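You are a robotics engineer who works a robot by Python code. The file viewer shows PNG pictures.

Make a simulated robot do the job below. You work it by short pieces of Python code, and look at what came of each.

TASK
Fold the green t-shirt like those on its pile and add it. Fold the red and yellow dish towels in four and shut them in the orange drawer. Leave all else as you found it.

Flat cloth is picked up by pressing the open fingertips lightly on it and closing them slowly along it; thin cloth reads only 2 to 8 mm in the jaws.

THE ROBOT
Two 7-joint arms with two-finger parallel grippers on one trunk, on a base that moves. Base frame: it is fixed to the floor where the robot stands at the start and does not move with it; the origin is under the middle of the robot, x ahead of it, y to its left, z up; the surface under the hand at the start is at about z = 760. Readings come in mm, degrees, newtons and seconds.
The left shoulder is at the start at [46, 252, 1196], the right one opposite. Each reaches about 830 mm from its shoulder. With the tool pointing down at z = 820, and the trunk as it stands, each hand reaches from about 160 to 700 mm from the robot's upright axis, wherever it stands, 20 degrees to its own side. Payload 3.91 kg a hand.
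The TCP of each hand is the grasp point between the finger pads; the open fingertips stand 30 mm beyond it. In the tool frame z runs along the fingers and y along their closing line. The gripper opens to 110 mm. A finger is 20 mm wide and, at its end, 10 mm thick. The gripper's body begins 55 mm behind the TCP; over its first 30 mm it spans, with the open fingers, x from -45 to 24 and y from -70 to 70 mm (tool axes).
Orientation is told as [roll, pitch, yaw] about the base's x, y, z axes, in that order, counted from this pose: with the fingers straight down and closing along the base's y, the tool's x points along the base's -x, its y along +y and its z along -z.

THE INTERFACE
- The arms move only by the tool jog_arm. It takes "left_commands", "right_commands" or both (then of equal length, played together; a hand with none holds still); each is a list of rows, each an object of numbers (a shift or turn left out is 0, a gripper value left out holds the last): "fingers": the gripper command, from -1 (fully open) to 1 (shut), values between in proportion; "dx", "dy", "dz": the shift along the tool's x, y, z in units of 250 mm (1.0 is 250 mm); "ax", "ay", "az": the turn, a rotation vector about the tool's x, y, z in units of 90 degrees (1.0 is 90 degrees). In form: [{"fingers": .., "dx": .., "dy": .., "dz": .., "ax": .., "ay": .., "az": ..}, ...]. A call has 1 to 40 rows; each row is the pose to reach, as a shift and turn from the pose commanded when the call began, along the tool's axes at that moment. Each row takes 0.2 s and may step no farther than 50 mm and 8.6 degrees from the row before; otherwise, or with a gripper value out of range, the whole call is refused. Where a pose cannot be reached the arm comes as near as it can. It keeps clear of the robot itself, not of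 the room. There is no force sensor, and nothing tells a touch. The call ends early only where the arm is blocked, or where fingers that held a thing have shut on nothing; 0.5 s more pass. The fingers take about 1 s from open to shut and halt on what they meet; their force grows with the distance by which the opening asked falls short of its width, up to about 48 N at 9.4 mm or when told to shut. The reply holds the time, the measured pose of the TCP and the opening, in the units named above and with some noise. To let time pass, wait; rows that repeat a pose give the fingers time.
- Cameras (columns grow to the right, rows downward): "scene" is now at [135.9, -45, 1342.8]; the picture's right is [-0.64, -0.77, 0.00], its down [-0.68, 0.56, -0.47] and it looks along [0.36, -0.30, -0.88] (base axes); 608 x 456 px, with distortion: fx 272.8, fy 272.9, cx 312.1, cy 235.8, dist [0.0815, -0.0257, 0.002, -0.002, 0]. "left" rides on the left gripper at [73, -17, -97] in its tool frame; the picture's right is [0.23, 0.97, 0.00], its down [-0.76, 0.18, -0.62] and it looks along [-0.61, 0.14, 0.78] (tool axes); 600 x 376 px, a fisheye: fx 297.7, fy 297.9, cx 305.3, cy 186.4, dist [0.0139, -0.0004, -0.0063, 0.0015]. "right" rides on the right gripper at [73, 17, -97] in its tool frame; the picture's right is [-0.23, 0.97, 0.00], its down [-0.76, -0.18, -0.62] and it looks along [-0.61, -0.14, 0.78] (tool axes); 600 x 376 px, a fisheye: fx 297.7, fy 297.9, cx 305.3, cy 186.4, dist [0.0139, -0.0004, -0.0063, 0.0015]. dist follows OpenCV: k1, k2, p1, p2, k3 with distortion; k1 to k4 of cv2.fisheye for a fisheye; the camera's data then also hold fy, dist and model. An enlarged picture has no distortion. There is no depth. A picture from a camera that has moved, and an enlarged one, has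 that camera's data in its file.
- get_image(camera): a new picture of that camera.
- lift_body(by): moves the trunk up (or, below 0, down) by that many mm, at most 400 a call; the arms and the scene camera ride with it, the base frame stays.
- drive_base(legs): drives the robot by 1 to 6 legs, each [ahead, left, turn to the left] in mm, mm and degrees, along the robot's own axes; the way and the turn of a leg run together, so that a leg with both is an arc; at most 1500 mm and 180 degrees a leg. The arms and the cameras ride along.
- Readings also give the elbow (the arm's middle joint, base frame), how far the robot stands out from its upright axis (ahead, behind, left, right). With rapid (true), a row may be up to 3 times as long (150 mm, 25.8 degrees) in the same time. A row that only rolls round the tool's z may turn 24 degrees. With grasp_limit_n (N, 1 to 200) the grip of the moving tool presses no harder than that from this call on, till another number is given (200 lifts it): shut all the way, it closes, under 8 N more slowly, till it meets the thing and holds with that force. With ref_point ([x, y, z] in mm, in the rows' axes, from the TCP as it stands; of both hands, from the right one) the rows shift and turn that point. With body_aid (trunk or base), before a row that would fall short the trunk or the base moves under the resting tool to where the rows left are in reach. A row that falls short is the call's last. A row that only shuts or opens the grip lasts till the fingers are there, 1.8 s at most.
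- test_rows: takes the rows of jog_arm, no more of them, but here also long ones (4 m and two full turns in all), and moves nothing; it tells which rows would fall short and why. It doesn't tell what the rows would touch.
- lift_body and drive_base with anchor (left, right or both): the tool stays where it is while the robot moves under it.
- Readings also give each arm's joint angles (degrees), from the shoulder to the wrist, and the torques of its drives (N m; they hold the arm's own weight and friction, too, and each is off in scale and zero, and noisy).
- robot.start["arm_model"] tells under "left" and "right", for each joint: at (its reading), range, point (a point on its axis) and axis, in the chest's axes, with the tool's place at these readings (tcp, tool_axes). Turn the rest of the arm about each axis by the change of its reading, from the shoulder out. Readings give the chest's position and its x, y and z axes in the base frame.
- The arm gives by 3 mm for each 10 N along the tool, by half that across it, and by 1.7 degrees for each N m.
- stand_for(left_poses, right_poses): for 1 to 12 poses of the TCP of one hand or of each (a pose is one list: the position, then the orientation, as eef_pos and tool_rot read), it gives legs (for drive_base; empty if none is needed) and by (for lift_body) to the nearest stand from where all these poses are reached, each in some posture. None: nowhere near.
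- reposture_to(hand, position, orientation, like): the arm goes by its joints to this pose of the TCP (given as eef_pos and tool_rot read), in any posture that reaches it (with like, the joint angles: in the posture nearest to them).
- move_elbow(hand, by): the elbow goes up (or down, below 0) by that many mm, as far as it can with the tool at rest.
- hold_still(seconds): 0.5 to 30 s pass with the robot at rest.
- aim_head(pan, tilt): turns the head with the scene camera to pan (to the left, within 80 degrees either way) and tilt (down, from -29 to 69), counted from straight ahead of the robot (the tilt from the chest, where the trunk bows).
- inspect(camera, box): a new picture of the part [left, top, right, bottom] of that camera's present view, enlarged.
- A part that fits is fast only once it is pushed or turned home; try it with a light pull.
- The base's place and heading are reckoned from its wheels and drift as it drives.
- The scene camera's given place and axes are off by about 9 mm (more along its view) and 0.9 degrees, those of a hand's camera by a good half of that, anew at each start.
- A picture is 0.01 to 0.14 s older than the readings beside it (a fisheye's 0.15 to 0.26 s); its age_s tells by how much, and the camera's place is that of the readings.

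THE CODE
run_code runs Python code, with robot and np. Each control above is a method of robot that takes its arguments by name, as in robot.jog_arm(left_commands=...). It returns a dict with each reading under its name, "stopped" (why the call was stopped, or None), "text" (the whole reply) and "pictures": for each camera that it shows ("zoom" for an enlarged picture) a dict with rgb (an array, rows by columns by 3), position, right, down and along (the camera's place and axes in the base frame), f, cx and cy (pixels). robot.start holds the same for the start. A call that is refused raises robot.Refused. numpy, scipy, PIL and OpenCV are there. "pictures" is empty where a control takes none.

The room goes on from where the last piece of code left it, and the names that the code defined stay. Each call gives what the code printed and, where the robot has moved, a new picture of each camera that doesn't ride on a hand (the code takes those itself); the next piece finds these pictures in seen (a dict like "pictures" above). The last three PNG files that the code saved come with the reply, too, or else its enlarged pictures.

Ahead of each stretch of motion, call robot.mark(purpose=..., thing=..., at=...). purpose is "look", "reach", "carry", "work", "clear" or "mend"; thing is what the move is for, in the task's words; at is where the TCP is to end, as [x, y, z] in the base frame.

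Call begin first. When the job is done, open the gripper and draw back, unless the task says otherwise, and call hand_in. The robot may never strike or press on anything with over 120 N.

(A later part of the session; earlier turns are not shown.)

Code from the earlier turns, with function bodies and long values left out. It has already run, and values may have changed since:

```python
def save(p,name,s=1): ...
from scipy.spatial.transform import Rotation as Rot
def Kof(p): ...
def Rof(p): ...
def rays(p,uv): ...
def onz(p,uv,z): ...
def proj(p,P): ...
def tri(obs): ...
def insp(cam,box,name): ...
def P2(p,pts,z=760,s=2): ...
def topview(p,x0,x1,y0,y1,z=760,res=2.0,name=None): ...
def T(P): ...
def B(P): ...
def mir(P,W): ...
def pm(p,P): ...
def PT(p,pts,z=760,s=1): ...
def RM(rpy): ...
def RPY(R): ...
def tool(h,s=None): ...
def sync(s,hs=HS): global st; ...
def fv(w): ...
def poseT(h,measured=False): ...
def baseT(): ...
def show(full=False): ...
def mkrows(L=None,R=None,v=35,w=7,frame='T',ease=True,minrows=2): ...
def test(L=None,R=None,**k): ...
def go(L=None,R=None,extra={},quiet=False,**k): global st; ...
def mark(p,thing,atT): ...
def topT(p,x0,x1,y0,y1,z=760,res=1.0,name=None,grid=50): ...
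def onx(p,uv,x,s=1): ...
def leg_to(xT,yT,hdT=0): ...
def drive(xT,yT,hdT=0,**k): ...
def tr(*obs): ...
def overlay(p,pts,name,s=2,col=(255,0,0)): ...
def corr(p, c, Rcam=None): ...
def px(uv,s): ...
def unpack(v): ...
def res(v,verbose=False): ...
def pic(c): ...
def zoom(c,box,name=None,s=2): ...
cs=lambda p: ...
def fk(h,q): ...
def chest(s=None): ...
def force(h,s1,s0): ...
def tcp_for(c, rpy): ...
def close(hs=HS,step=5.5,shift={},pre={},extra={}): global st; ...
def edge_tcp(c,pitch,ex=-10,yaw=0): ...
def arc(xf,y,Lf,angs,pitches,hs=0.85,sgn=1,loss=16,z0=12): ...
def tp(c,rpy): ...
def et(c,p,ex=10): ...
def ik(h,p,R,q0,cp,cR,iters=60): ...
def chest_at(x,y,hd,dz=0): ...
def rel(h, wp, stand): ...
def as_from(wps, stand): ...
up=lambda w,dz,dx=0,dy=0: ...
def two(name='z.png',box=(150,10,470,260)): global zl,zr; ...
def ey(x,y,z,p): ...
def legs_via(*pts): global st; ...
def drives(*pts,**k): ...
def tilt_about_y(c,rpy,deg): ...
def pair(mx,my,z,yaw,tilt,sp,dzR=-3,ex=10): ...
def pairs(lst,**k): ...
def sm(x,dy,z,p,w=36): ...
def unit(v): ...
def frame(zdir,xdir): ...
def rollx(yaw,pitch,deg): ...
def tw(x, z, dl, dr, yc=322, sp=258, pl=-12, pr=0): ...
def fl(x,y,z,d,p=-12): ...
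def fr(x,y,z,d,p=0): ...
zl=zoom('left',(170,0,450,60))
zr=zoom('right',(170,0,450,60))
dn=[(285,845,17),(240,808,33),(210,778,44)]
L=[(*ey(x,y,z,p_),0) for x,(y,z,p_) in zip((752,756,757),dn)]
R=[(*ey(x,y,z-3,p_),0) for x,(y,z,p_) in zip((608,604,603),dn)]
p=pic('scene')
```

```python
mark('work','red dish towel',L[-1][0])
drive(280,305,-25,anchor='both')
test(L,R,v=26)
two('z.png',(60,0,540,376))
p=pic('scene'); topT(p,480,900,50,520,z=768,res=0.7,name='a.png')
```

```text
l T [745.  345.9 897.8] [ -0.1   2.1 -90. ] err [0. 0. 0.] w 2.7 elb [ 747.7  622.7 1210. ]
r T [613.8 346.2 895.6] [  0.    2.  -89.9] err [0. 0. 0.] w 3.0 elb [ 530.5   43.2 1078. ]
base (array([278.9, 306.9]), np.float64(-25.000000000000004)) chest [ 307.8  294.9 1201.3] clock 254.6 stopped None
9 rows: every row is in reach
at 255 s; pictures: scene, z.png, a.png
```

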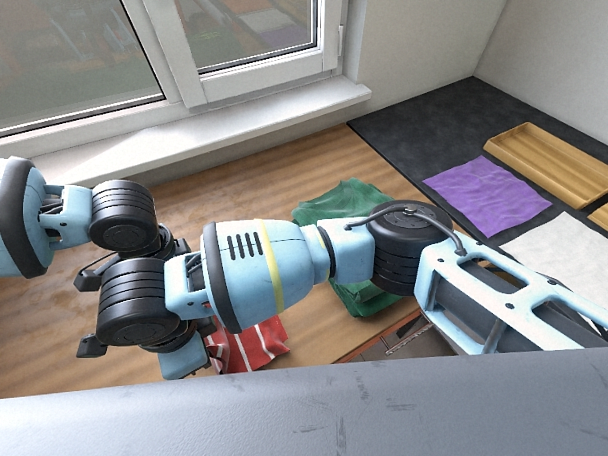

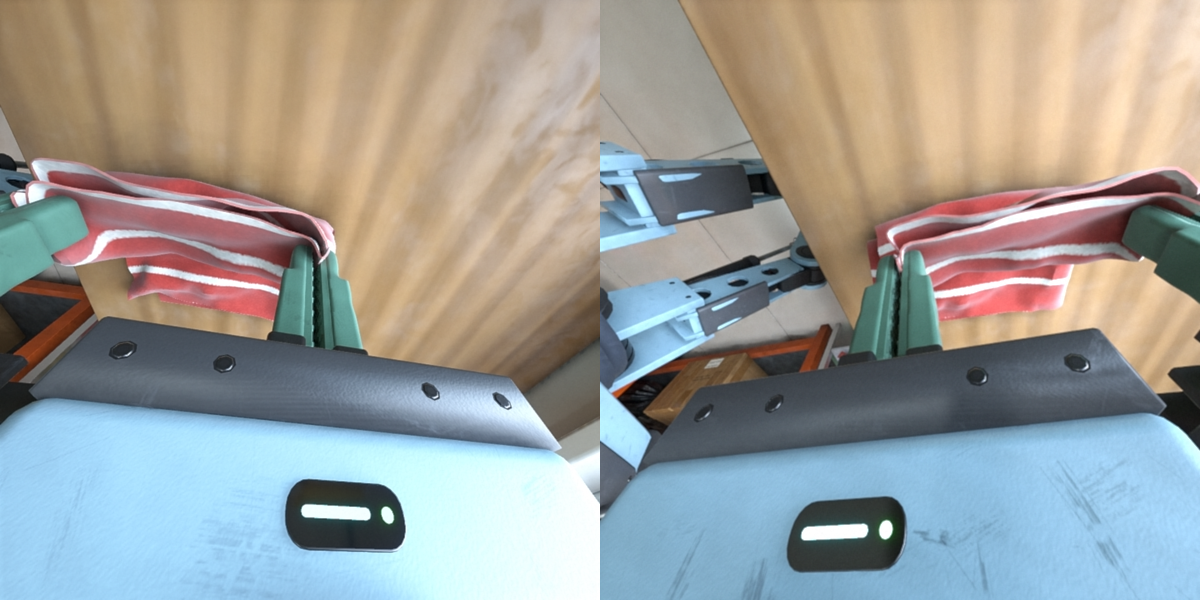

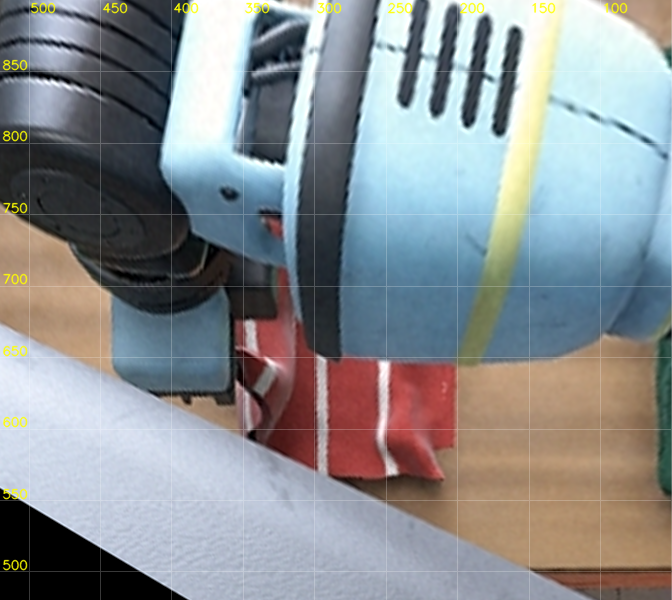

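```python
dnL=[(286,845,17),(242,808,33),(213,781,44)]; dnR=[(289,842,17),(247,805,33),(219,778,44)]
L=[(*ey(x,y,z,p_),0) for x,(y,z,p_) in zip((752,756,757),dnL)]; R=[(*ey(x,y,z,p_),0) for x,(y,z,p_) in zip((608,604,603),dnR)]
mark('work','red dish towel',L[-1][0])
go(L,R,v=22)
two('z.png',(60,0,540,376))
p=pic('scene'); topT(p,480,900,50,520,z=772,res=0.7,name='a.png')
```

```text
l T [751.3 198.6 809.3] [ -1.   44.1 -90. ] err [-5.7 -0.8 -0.2] w 2.7 elb [ 688.9  322.7 1105.1]
r T [607.6 204.3 808.1] [  0.9  43.9 -90.4] err [ 4.6 -1.   1.6] w 3.2 elb [ 382.6 -140.1  983.9]
base (array([278.8, 306.9]), np.float64(-25.000000000000004)) chest [ 307.2  295.4 1200.9] clock 257.2 stopped None
at 260 s; pictures: scene, z.png, a.png
```

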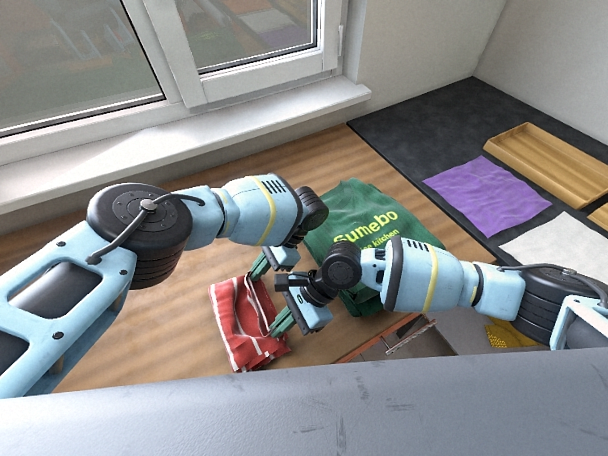

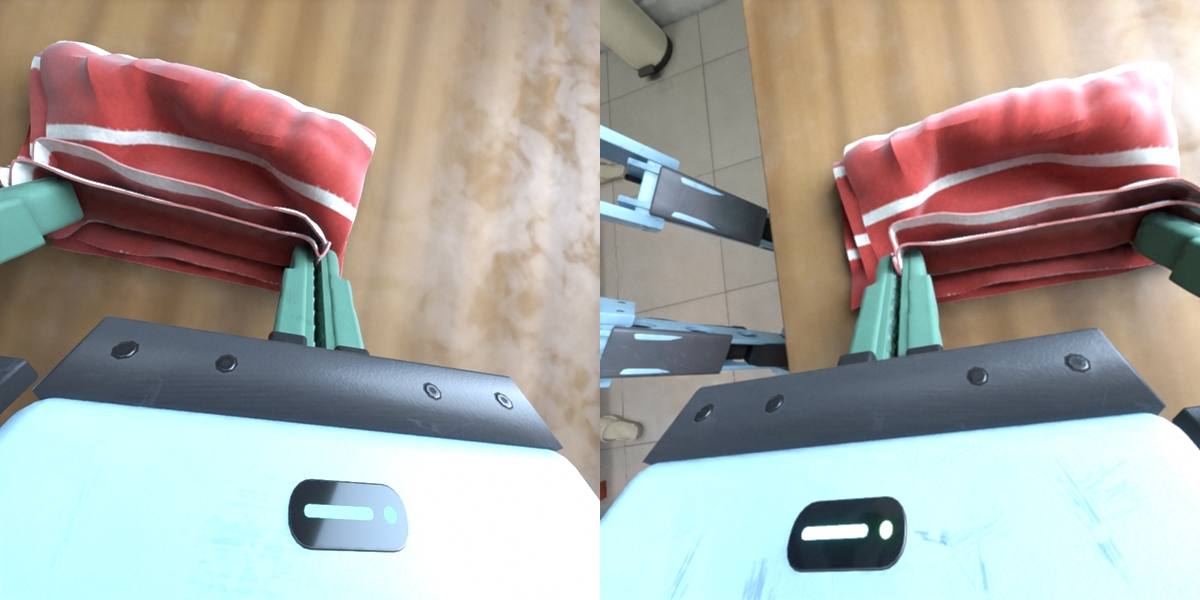

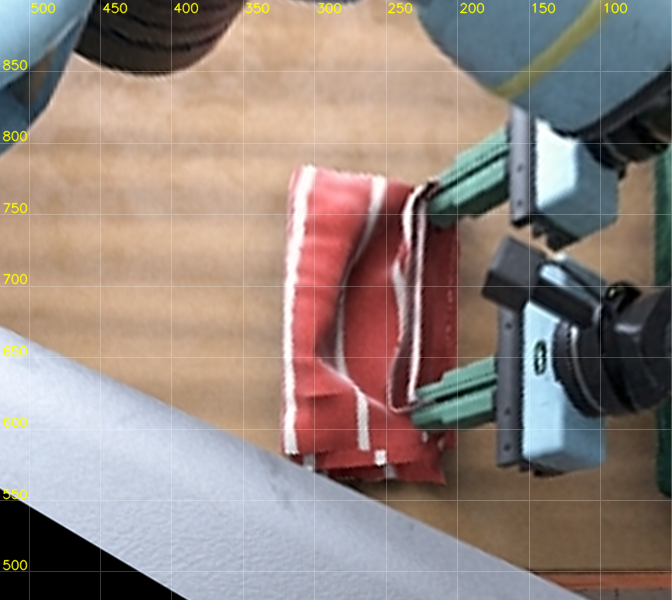

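```python
z=zoom('scene',(195,262,315,382),'a.png',1.5)
print(z['rgb'].shape)
two('z.png',(130,0,430,300))
```

```text
(454, 608, 3)
at 266 s; pictures: a.png, z.png
```

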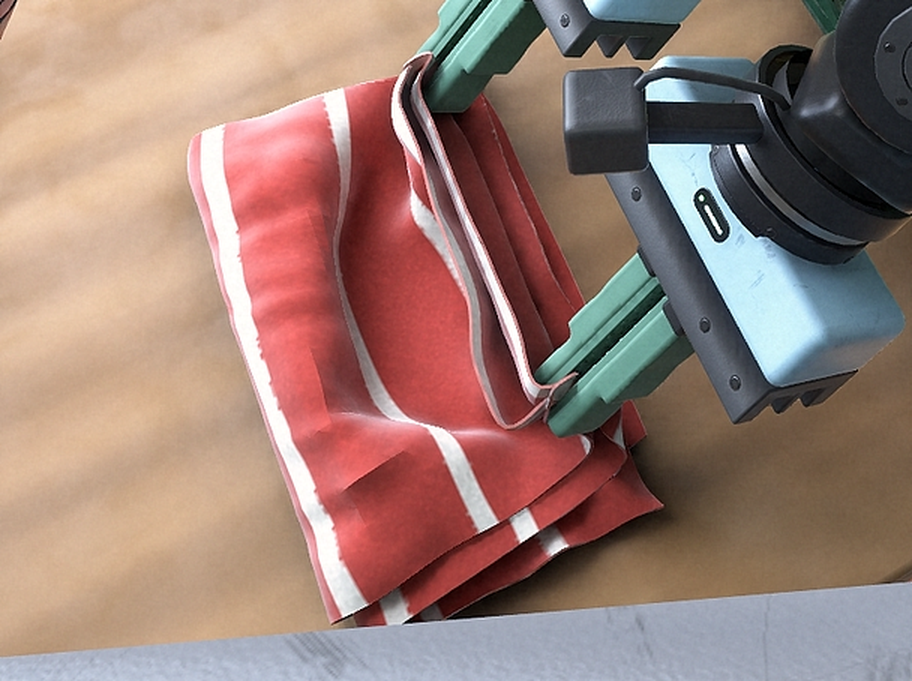

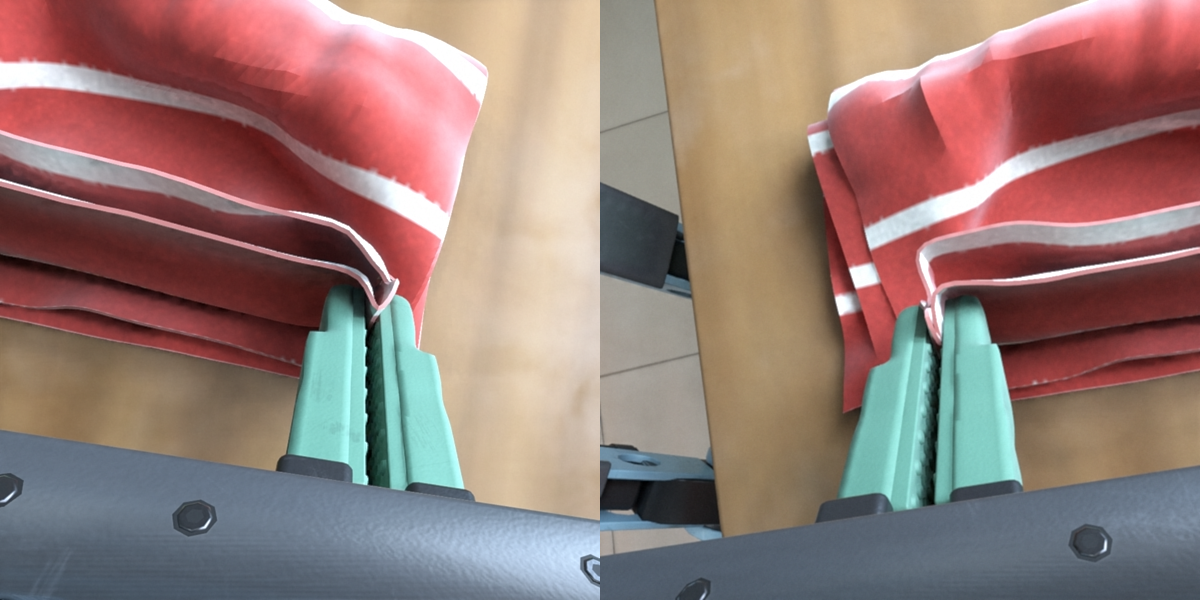

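```python
u=[(245,812,32),(300,858,13),(368,880,-6)]
L=[(*ey(x,y,z,p_),0) for x,(y,z,p_) in zip((754,753,753),u)]; R=[(*ey(x,y+3,z-3,p_),0) for x,(y,z,p_) in zip((606,607,607),u)]
r_=test(L,R,v=26)
if 'every row' in r_['text']:
    mark('mend','red dish towel',L[-1][0])
    go(L,R,v=26)
    two('z.png',(60,0,540,376))
    p=pic('scene'); topT(p,480,900,50,520,z=770,res=0.7,name='a.png')
```

```text
10 rows: right hand would fall short: row 9, 10 (row 9: the arm would meet the robot's body; short by 15.0 mm and 3.0 degrees; no clear posture reaches the last pose from here; it does with the base 0.0 mm ahead and 100.0 to the left; it does with the tool turned by [11.0, -28.0, 2.0] degrees about the base axes; with body_aid the robot looks for a place from which the rows are in reach)
at 270 s; pictures: scene
```

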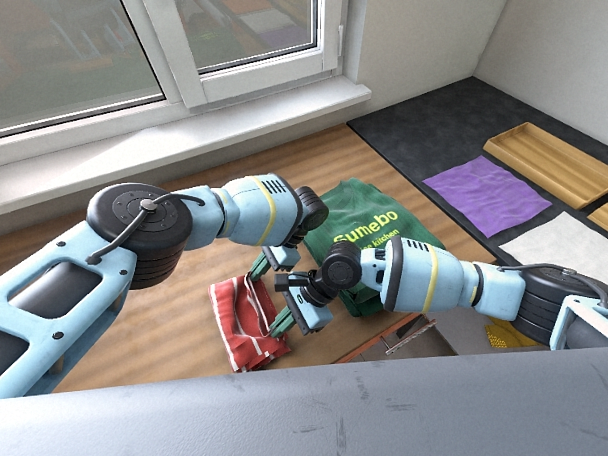

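```python
for pp in (8,12,16):
    u=[(245,812,34),(300,856,22),(368,876,pp)]
    L=[(*ey(x,y,z,p_),0) for x,(y,z,p_) in zip((754,753,753),u)]; R=[(*ey(x,y+3,z-3,p_),0) for x,(y,z,p_) in zip((606,607,607),u)]
    r_=test(L,R,v=26)
    if 'every row' in r_['text']: break
if 'every row' in r_['text']:
    mark('mend','red dish towel',L[-1][0])
    go(L,R,v=26)
    two('z.png',(60,0,540,376))
    p=pic('scene'); topT(p,480,900,50,520,z=770,res=0.7,name='a.png')
```

```text
10 rows: every row is in reach
l T [748.1 374.3 906.8] [ -1.1   8.3 -90.2] err [-4.9  0.6 -0.3] w 2.7 elb [ 744.4  630.1 1216. ]
r T [610.4 375.8 904.3] [  1.    8.  -90.4] err [ 3.4 -1.   0.2] w 3.2 elb [ 529.5   51.2 1074. ]
base (array([278.8, 306.9]), np.float64(-25.000000000000004)) chest [ 307.1  295.4 1201.2] clock 272.0 stopped None
at 272 s; pictures: scene, z.png, a.png
```

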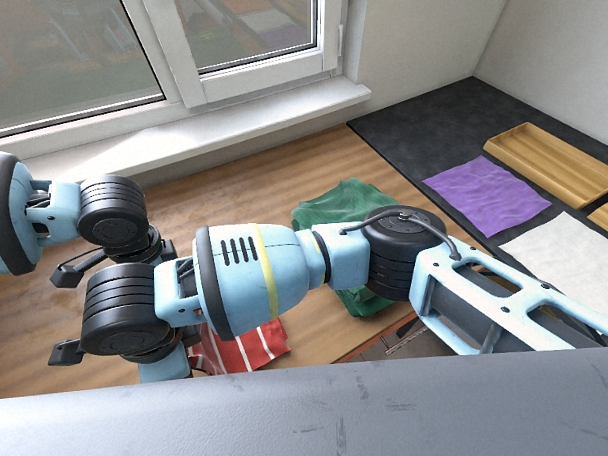

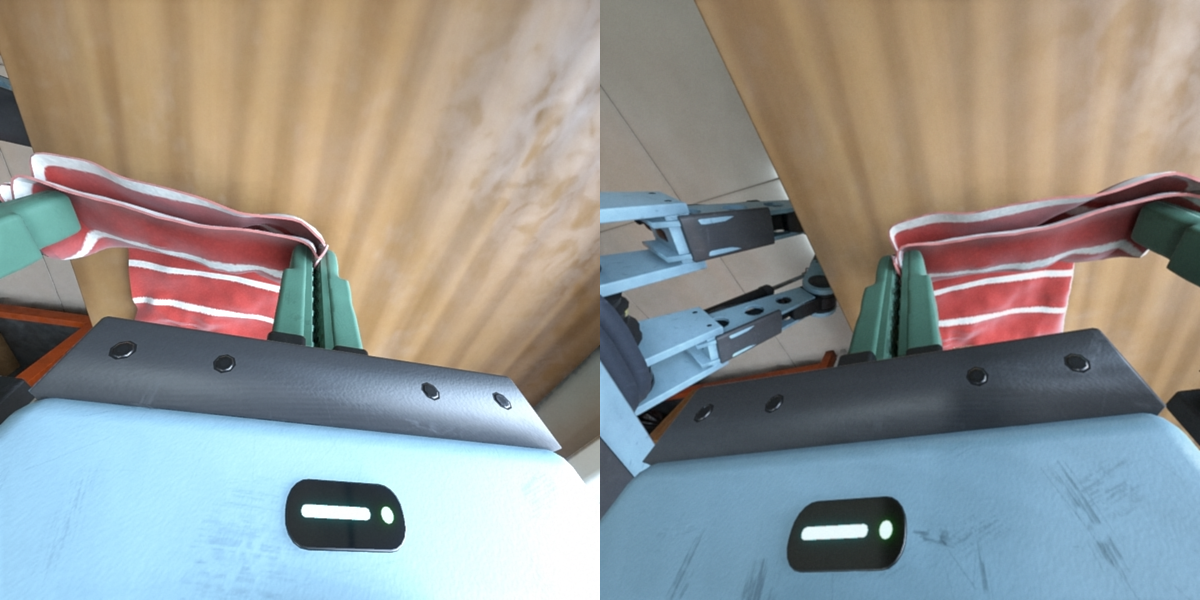

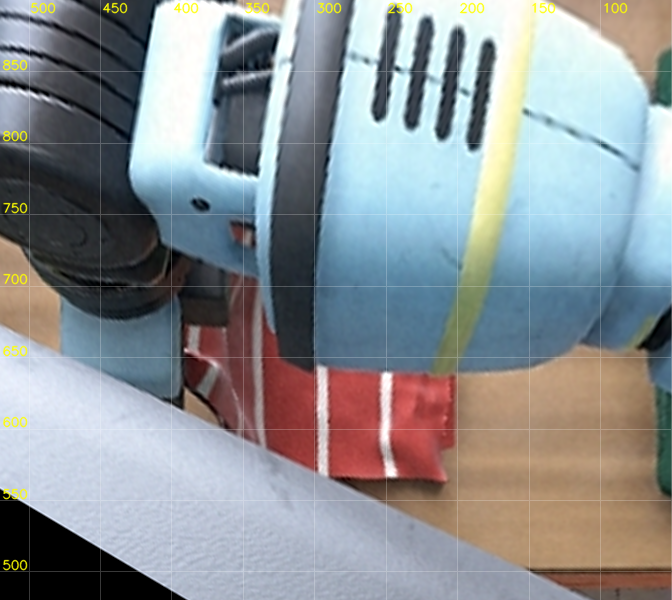

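```python
dnL=[(320,848,20),(272,810,34),(238,781,44)]; dnR=[(323,845,20),(276,807,34),(243,778,44)]
L=[(*ey(x,y,z,p_),0) for x,(y,z,p_) in zip((753,753,754),dnL)]; R=[(*ey(x,y,z,p_),0) for x,(y,z,p_) in zip((606,605,604),dnR)]
mark('mend','red dish towel',L[-1][0])
go(L,R,v=22)
two('z.png',(60,0,540,376))
p=pic('scene'); topT(p,480,900,50,520,z=775,res=0.7,name='a.png'); z=zoom('scene',(185,262,305,382),'b.png',1.3)
```

```text
l T [749.4 224.  809.7] [ -1.1  43.8 -90.2] err [-4.6 -0.4  0.2] w 2.7 elb [ 707.8  347.3 1115.8]
r T [607.2 228.4 808.1] [  0.9  44.1 -90.3] err [ 3.2 -0.9  1.6] w 3.2 elb [ 395.2 -128.4  983.1]
base (array([278.8, 306.9]), np.float64(-25.000000000000004)) chest [ 306.9  295.1 1201.2] clock 274.4 stopped None
at 274 s; pictures: scene, z.png, a.png, b.png
```

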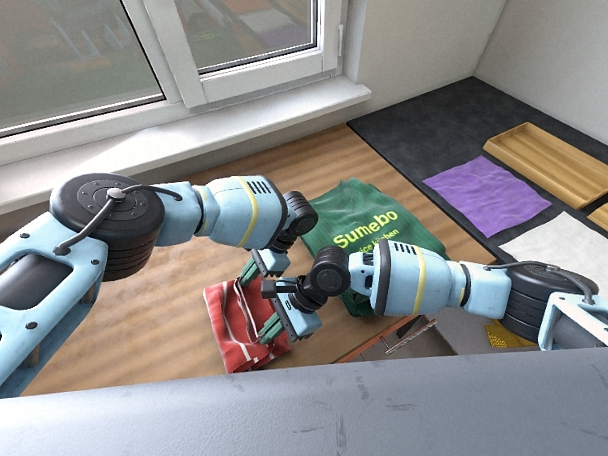

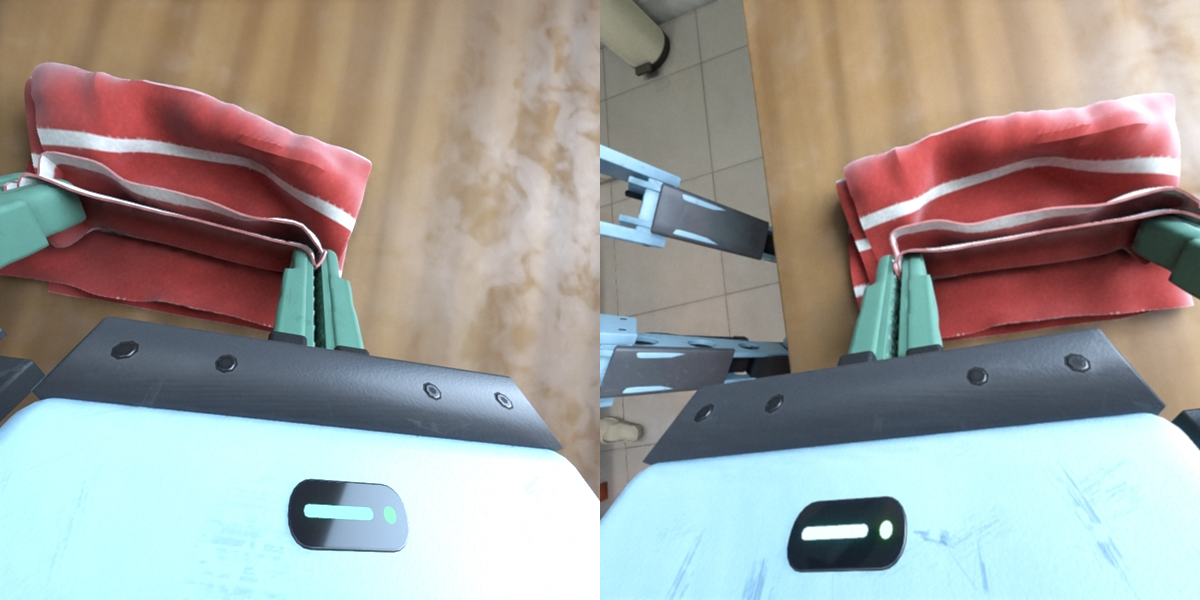

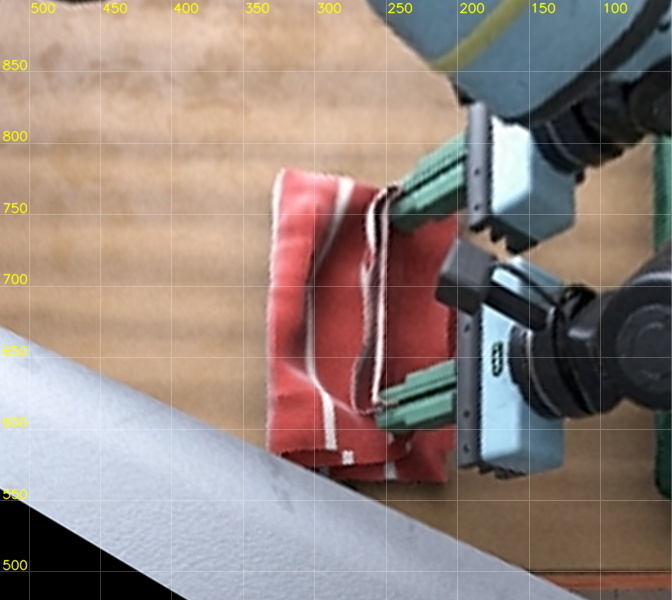

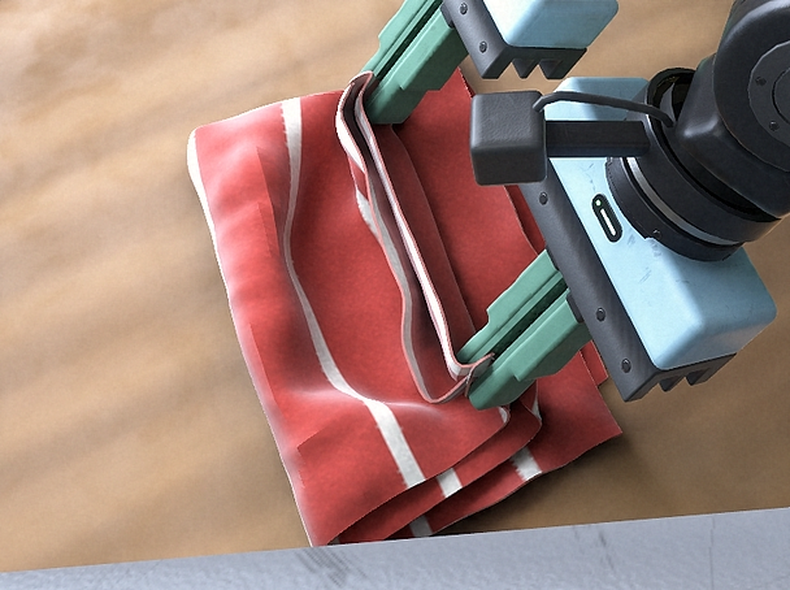

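```python
L=[(*ey(754,236,783,44),22),(*ey(752,214,792,44),34),(*ey(748,212,830,34),40)]
R=[(*ey(606,241,780,44),22),(*ey(608,219,789,44),34),(*ey(612,217,827,34),40)]
test(L,R,v=18)
mark('clear','red dish towel',L[-1][0])
go(L,R,v=18)
two('z.png',(60,0,540,376))
p=pic('scene'); topT(p,480,900,50,520,z=775,res=0.7,name='a.png'); z=zoom('scene',(185,262,305,382),'b.png',1.3)
```

```text
6 rows: every row is in reach
l T [747.1 203.5 860.5] [  0.2  33.8 -90.2] err [-0.9 -0.   0. ] w 39.4 elb [ 729.9  369.4 1165. ]
r T [610.7 208.5 857.1] [  0.  34. -90.] err [-1.3  0.  -0.4] w 38.6 elb [ 421.1 -141.4 1022. ]
base (array([278.8, 306.9]), np.float64(-25.000000000000004)) chest [ 307.2  295.3 1200.9] clock 276.0 stopped None
at 277 s; pictures: scene, z.png, a.png, b.png
```

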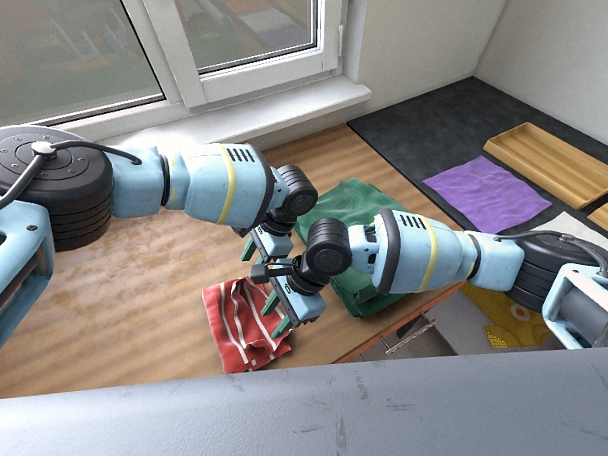

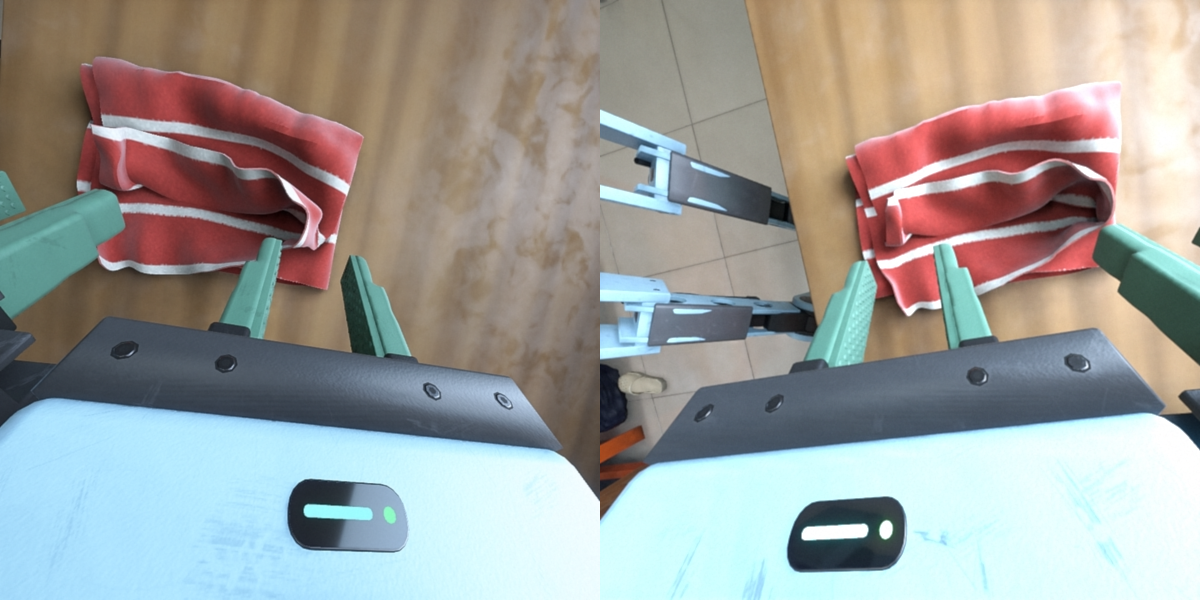

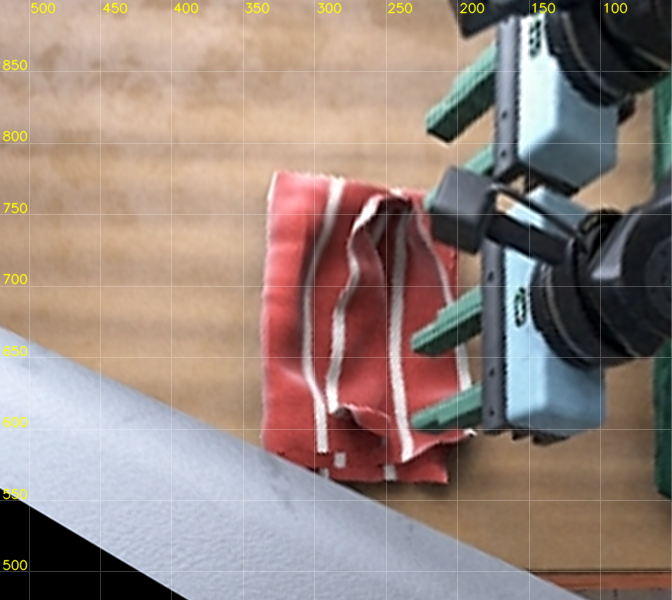

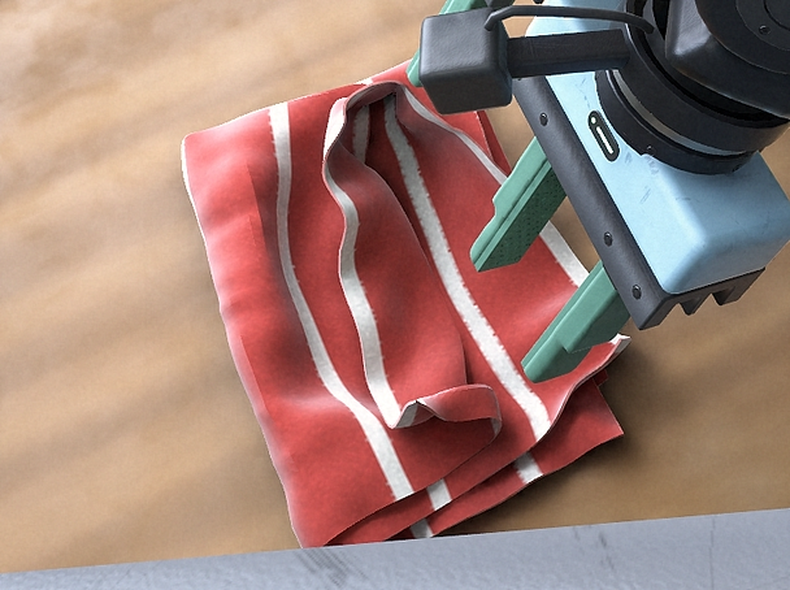

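```python
two('z.png',(130,20,400,290))
z=zoom('scene',(195,272,295,372),'b.png',1.5)
```

```text
at 277 s; pictures: z.png, b.png
```

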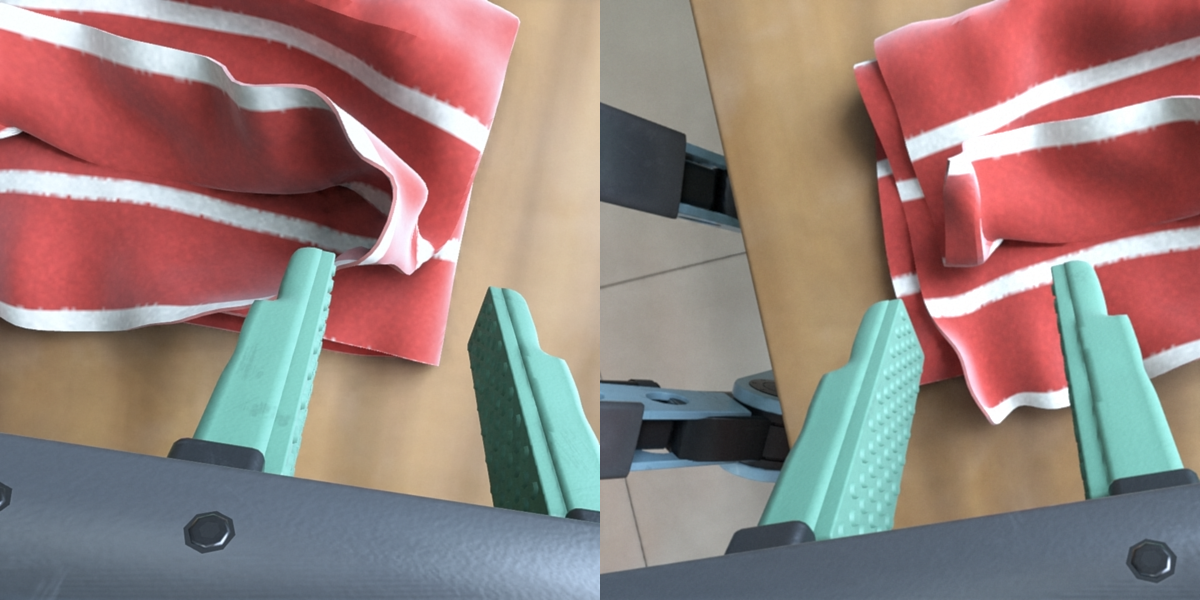

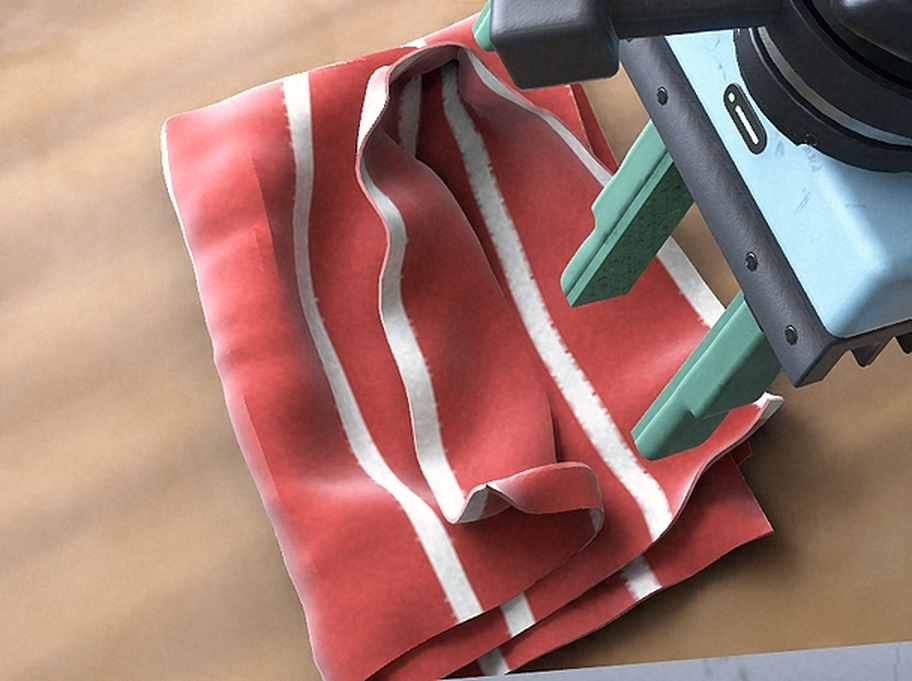

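```python
print('near corner',tr((z,(488,487),1.5),(zr,(350,157),1)))
print('near edge bend',tr((z,(452,522),1.5),(zr,(366,139),1)))
print('edge notch',tr((z,(385,250),1.5),(zl,(240,85),1)))
print('edge far',tr((z,(358,165),1.5),(zl,(328,95),1)))
print('stripe far end',tr((z,(297,75),1.5),(zl,(483,138),1)))
print('fold far corner',tr((z,(167,120),1.5),(zl,(519,20),1)))
print('stripe near end',tr((z,(470,617),1.5),(zr,(308,151),1)))
print('inner corner',tr((z,(780,398),1.5),(zr,(398,422),1)))
print('inner stripe near',tr((z,(660,535),1.5),(zr,(328,310),1)))
print('top fold near',tr((z,(598,470),1.5),(zr,(346,265),1)))
print('bottom far corner',PT(zl,[(438,365)],767))
```

```text
near corner (array([606.1, 275.7, 805. ]), [2.0, 2.0])
near edge bend (array([609.5, 289.8, 781.4]), [1.6, 1.6])
edge notch (array([689.4, 277.7, 799.8]), [2.3, 2.3])
edge far (array([716.5, 276. , 809.1]), [3.8, 3.8])
stripe far end (array([769.9, 283.9, 786.2]), [3.9, 3.9])
fold far corner (array([774.2, 325.6, 788.2]), [3.4, 3.4])
stripe near end (array([585.3, 295.5, 770.2]), [1.1, 1.1])
inner corner (array([599.2, 185.8, 761.8]), [0.6, 0.6])
inner stripe near (array([579.8, 236.1, 763.5]), [0.5, 0.5])
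top fold near (array([597. , 245.5, 795.4]), [0.7, 0.7])
bottom far corner [[775.7 203.5 767. ]]
at 277 s; pictures: none, as the robot has not moved
```

```python
def sweepw(pl,pr):
    L=[(*tp([742,275,835],[-8,10,-90]),10),(*tp([738,302,800],[-10,pl,-90]),6),(*tp([738,298,779],[-10,pl,-90]),6),(*tp([746,245,779],[-8,pl+4,-90]),6),(*tp([766,190,776],[-4,pl+10,-90]),6),(*tp([768,180,825],[0,10,-90]),6)]
    R=[(*tp([622,280,832],[8,10,-90]),10),(*tp([628,306,797],[10,pr,-90]),6),(*tp([628,302,774],[10,pr,-90]),6),(*tp([616,248,774],[8,pr+4,-90]),6),(*tp([596,190,772],[4,pr+10,-90]),6),(*tp([594,180,822],[0,10,-90]),6)]
    return L,R
for pl,pr in ((-14,-14),(-14,-8)):
    L,R=sweepw(pl,pr); test(L,R,v=22)
for a,b in zip(L,R): print(np.round(a[0]),np.round(b[0]))
```

```text
18 rows: every row is in reach
18 rows: every row is in reach
[746. 280. 866.] [618. 285. 863.]
[743. 299. 831.] [623. 300. 828.]
[743. 295. 810.] [623. 296. 805.]
[750. 240. 810.] [612. 240. 804.]
[768. 182. 807.] [594. 189. 802.]
[768. 185. 856.] [594. 185. 853.]
at 277 s; pictures: scene
```

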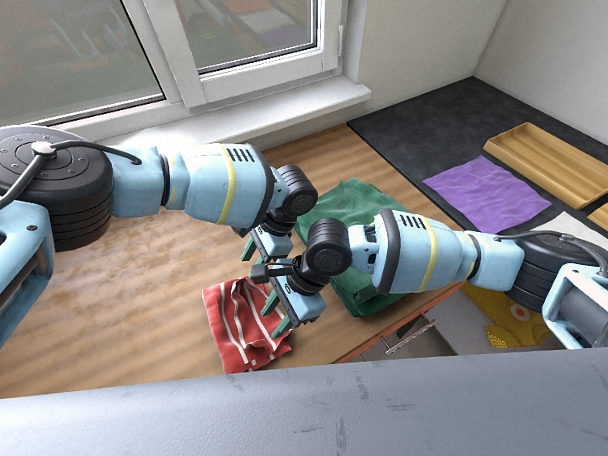

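```python
L=[(*tp([742,280,832],[-8,14,-90]),10),(*tp([738,296,802],[-10,8,-90]),6),(*tp([738,292,780],[-10,8,-90]),6),(*tp([746,240,779],[-8,8,-90]),6),(*tp([766,184,776],[-4,10,-90]),6),(*tp([768,176,825],[0,14,-90]),6)]
R=[(*tp([622,286,829],[8,14,-90]),10),(*tp([630,302,798],[10,8,-90]),6),(*tp([630,298,774],[10,8,-90]),6),(*tp([617,243,774],[8,8,-90]),6),(*tp([596,184,772],[4,10,-90]),6),(*tp([594,176,822],[0,14,-90]),6)]
r_=test(L,R,v=20)
if 'every row' in r_['text']:
    mark('work','red dish towel',L[-2][0])
    go(L,R,v=20)
    two('z.png',(60,0,540,376))
    p=pic('scene'); topT(p,480,900,50,520,z=775,res=0.7,name='a.png'); z=zoom('scene',(185,262,305,382),'b.png',1.3)
```

```text
18 rows: every row is in reach
l T [767.9 178.9 856.8] [  0.2  14.1 -89.8] err [-0.1  0.5  0.3] w 6.4 elb [ 747.8  412.4 1169.9]
r T [592.5 179.1 853.8] [  0.2  13.9 -89.8] err [-1.5  0.7  0.3] w 6.4 elb [ 417.8 -117.5  994.1]
base (array([278.8, 306.9]), np.float64(-25.000000000000004)) chest [ 307.1  295.3 1200.9] clock 281.2 stopped None
at 281 s; pictures: scene, z.png, a.png, b.png
```

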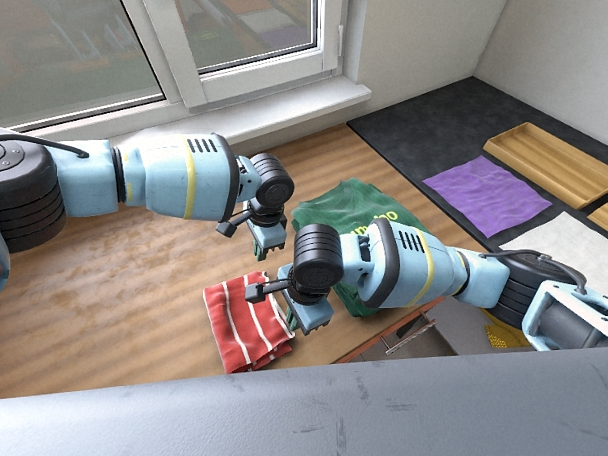

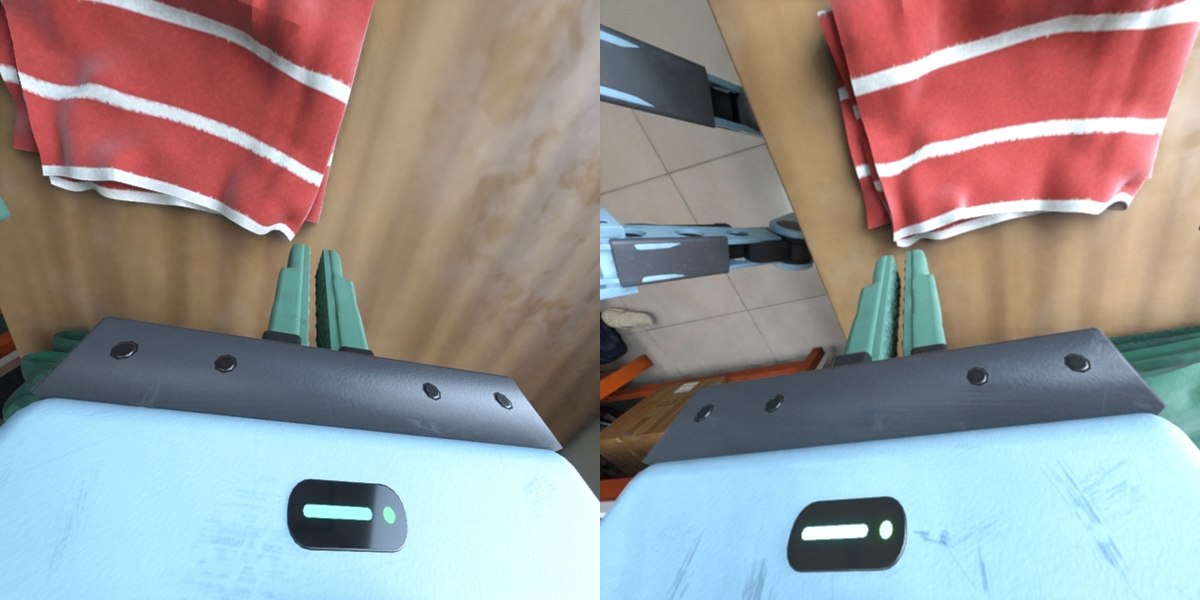

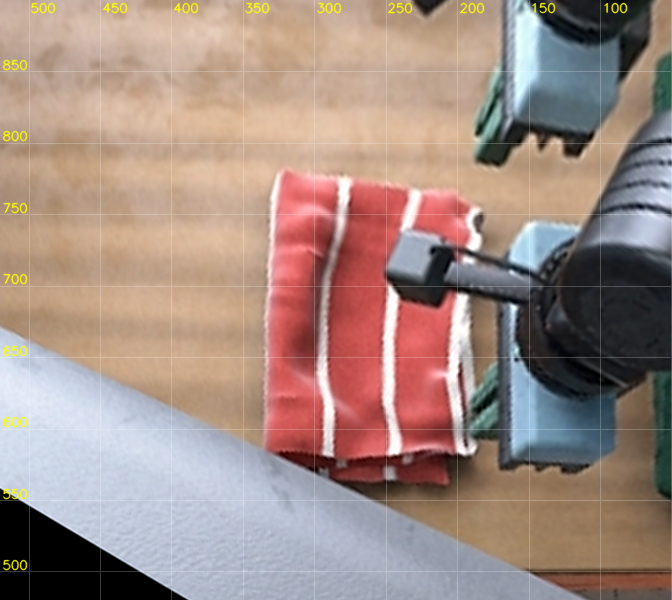

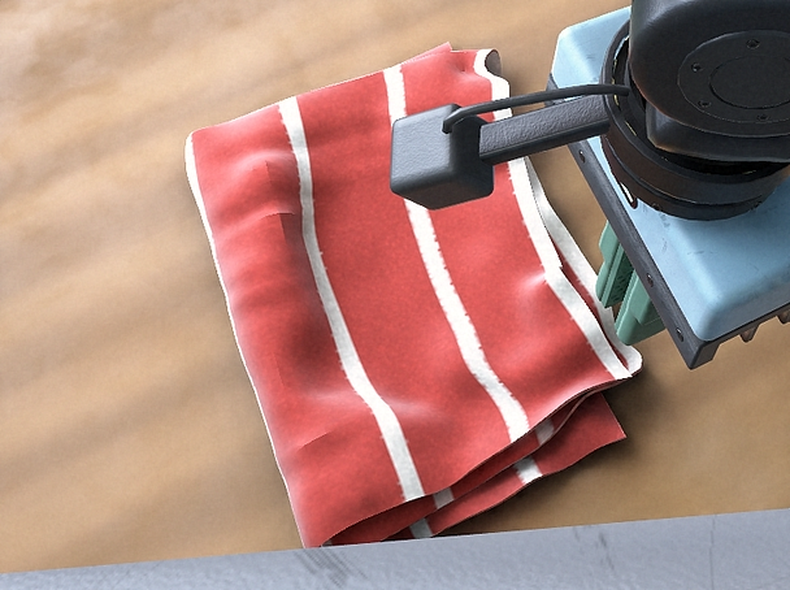

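```python
def RB(ahead,left,z,rpy,g=None):
    b,h=baseT(); Rd=Rot.from_euler('z',h,degrees=True).as_matrix()
    return (Rd@np.array([ahead,left,z],float)+[b[0],b[1],0], Rd@RM(rpy), g)
L=[(np.array([765,230,930.]),[0,5,-80],10),RB(370,240,980,[0,-20,-20],30)]
R=[(np.array([585,160,925.]),[0,5,-70],10),RB(340,-230,980,[0,-20,10],48)]
r_=test(L,R,v=42,w=8)
```

```text
12 rows: right hand would fall short: row 10, 11, 12 (row 10: joint 4 at its end (1 is at the shoulder); short by 10.0 mm and 2.0 degrees; the last pose is in reach with the trunk moved by 50.0 mm; with body_aid the robot looks for a place from which the rows are in reach)
at 281 s; pictures: scene
```

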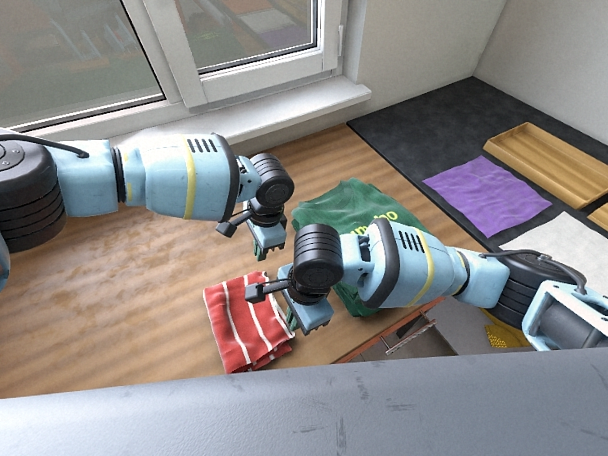

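```python
L=[(np.array([765,240,915.]),[0,5,-75],10),RB(410,240,950,[0,-20,-15],30)]
R=[(np.array([590,150,910.]),[0,5,-70],10),RB(410,-220,950,[0,-20,5],48)]
r_=test(L,R,v=42,w=8)
if 'every row' in r_['text']:
    mark('clear','red dish towel',R[-1][0])
    go(L,R,v=42,w=8)
    mark('look','yellow dish towel',R[-1][0])
    st=robot.aim_head(pan=-72,tilt=28)
    p=pic('scene'); save(p['rgb'],'a.png',1.6)
```

```text
12 rows: every row is in reach
l T [751.1 351.1 950.8] [ -0.1 -20.1 -39.9] err [-0.7  0.1  0.8] w 29.8 elb [ 716.   690.9 1210.2]
r T [556.5 -65.3 949.8] [  0.1 -20.2 -20.1] err [-0.9  0.5 -0.2] w 49.0 elb [ 277.9 -263.  1129.9]
base (array([278.8, 306.9]), np.float64(-25.000000000000004)) chest [ 307.4  295.3 1200.4] clock 284.3 stopped None
at 286 s; pictures: scene, a.png
```

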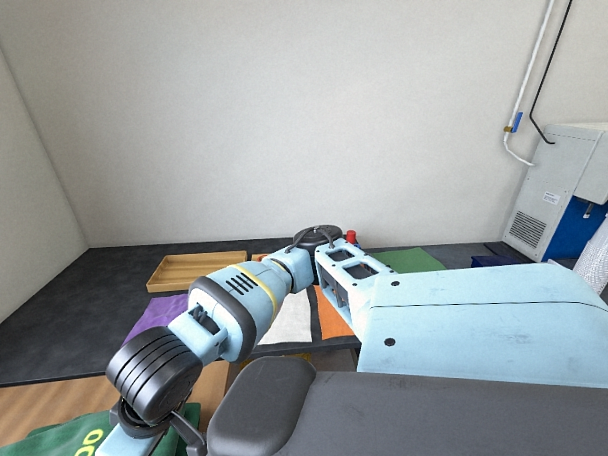

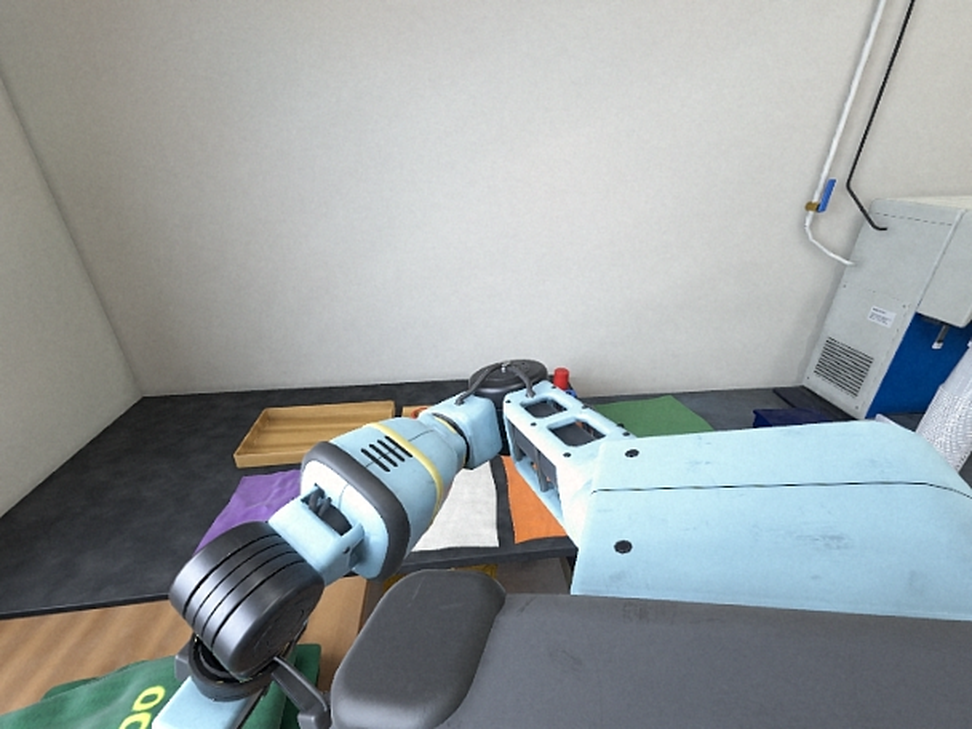

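```python
mark('reach','yellow dish towel',[-150,-450,950])
drive(-10,90,-98)
st=robot.aim_head(pan=0,tilt=42)
p=pic('scene'); save(p['rgb'],'a.png',1.6)
```

```text
l T [ 175.8 -342.8  950.5] [  -0.1  -20.  -113.1] err [0. 0. 0.] w 29.8 elb [ 490.8 -209.9 1210. ]
r T [-279.4 -277.5  950. ] [  0.1 -20.2 -93.4] err [0. 0. 0.] w 49.0 elb [-549.2  -68.2 1130.1]
base (array([-1.5, 91.3]), np.float64(-98.5)) chest [  -5.9   65.7 1200.8] clock 290.3 stopped None
at 292 s; pictures: scene, a.png
```

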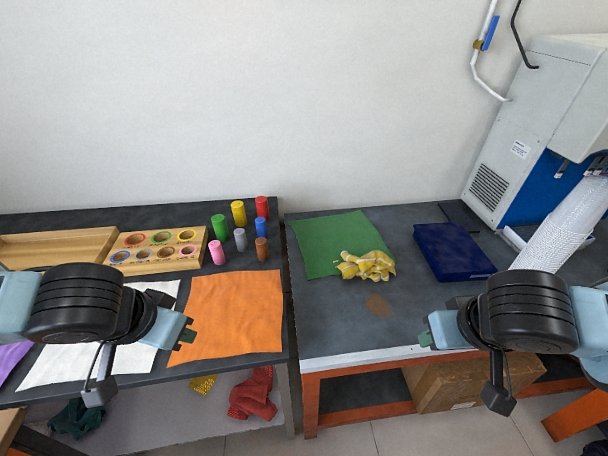

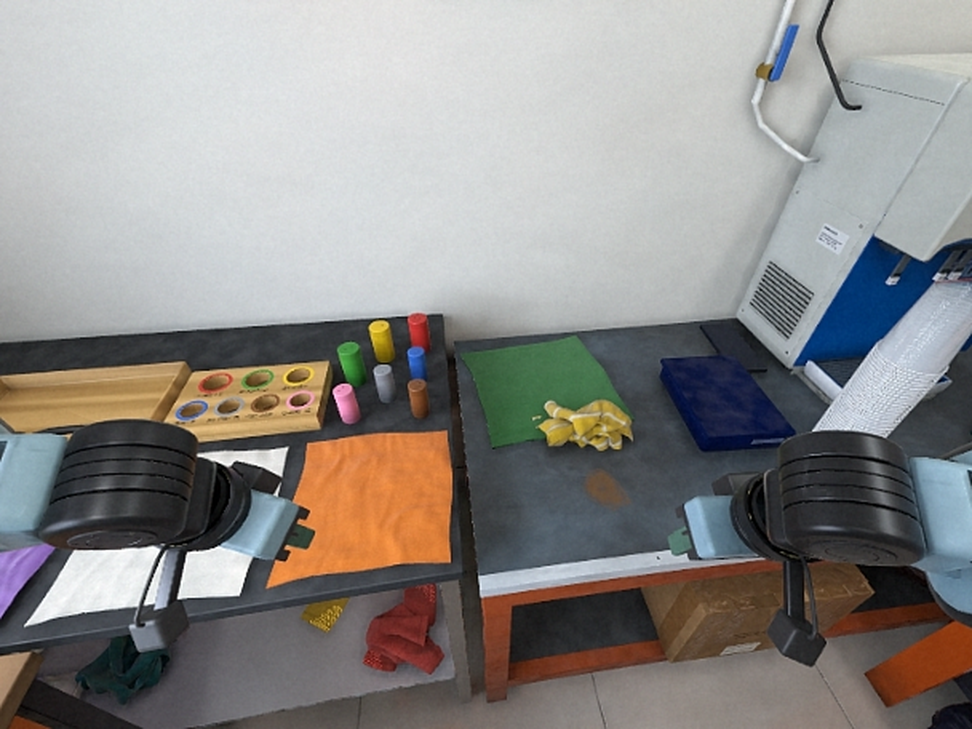

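```python
p0=p
topT(p,-900,500,-1100,-200,z=760,res=1.5,name='a.png',grid=100)
z0=zoom('scene',(328,235,408,295),'b.png',1.6)
pl=pic('left'); pr=pic('right'); save(np.hstack([pl['rgb'],pr['rgb']]),'c.png',1)
print(T(p['position']))
```

```text
[ -23.8  -71.2 1385.6]
at 292 s; pictures: a.png, b.png, c.png
```

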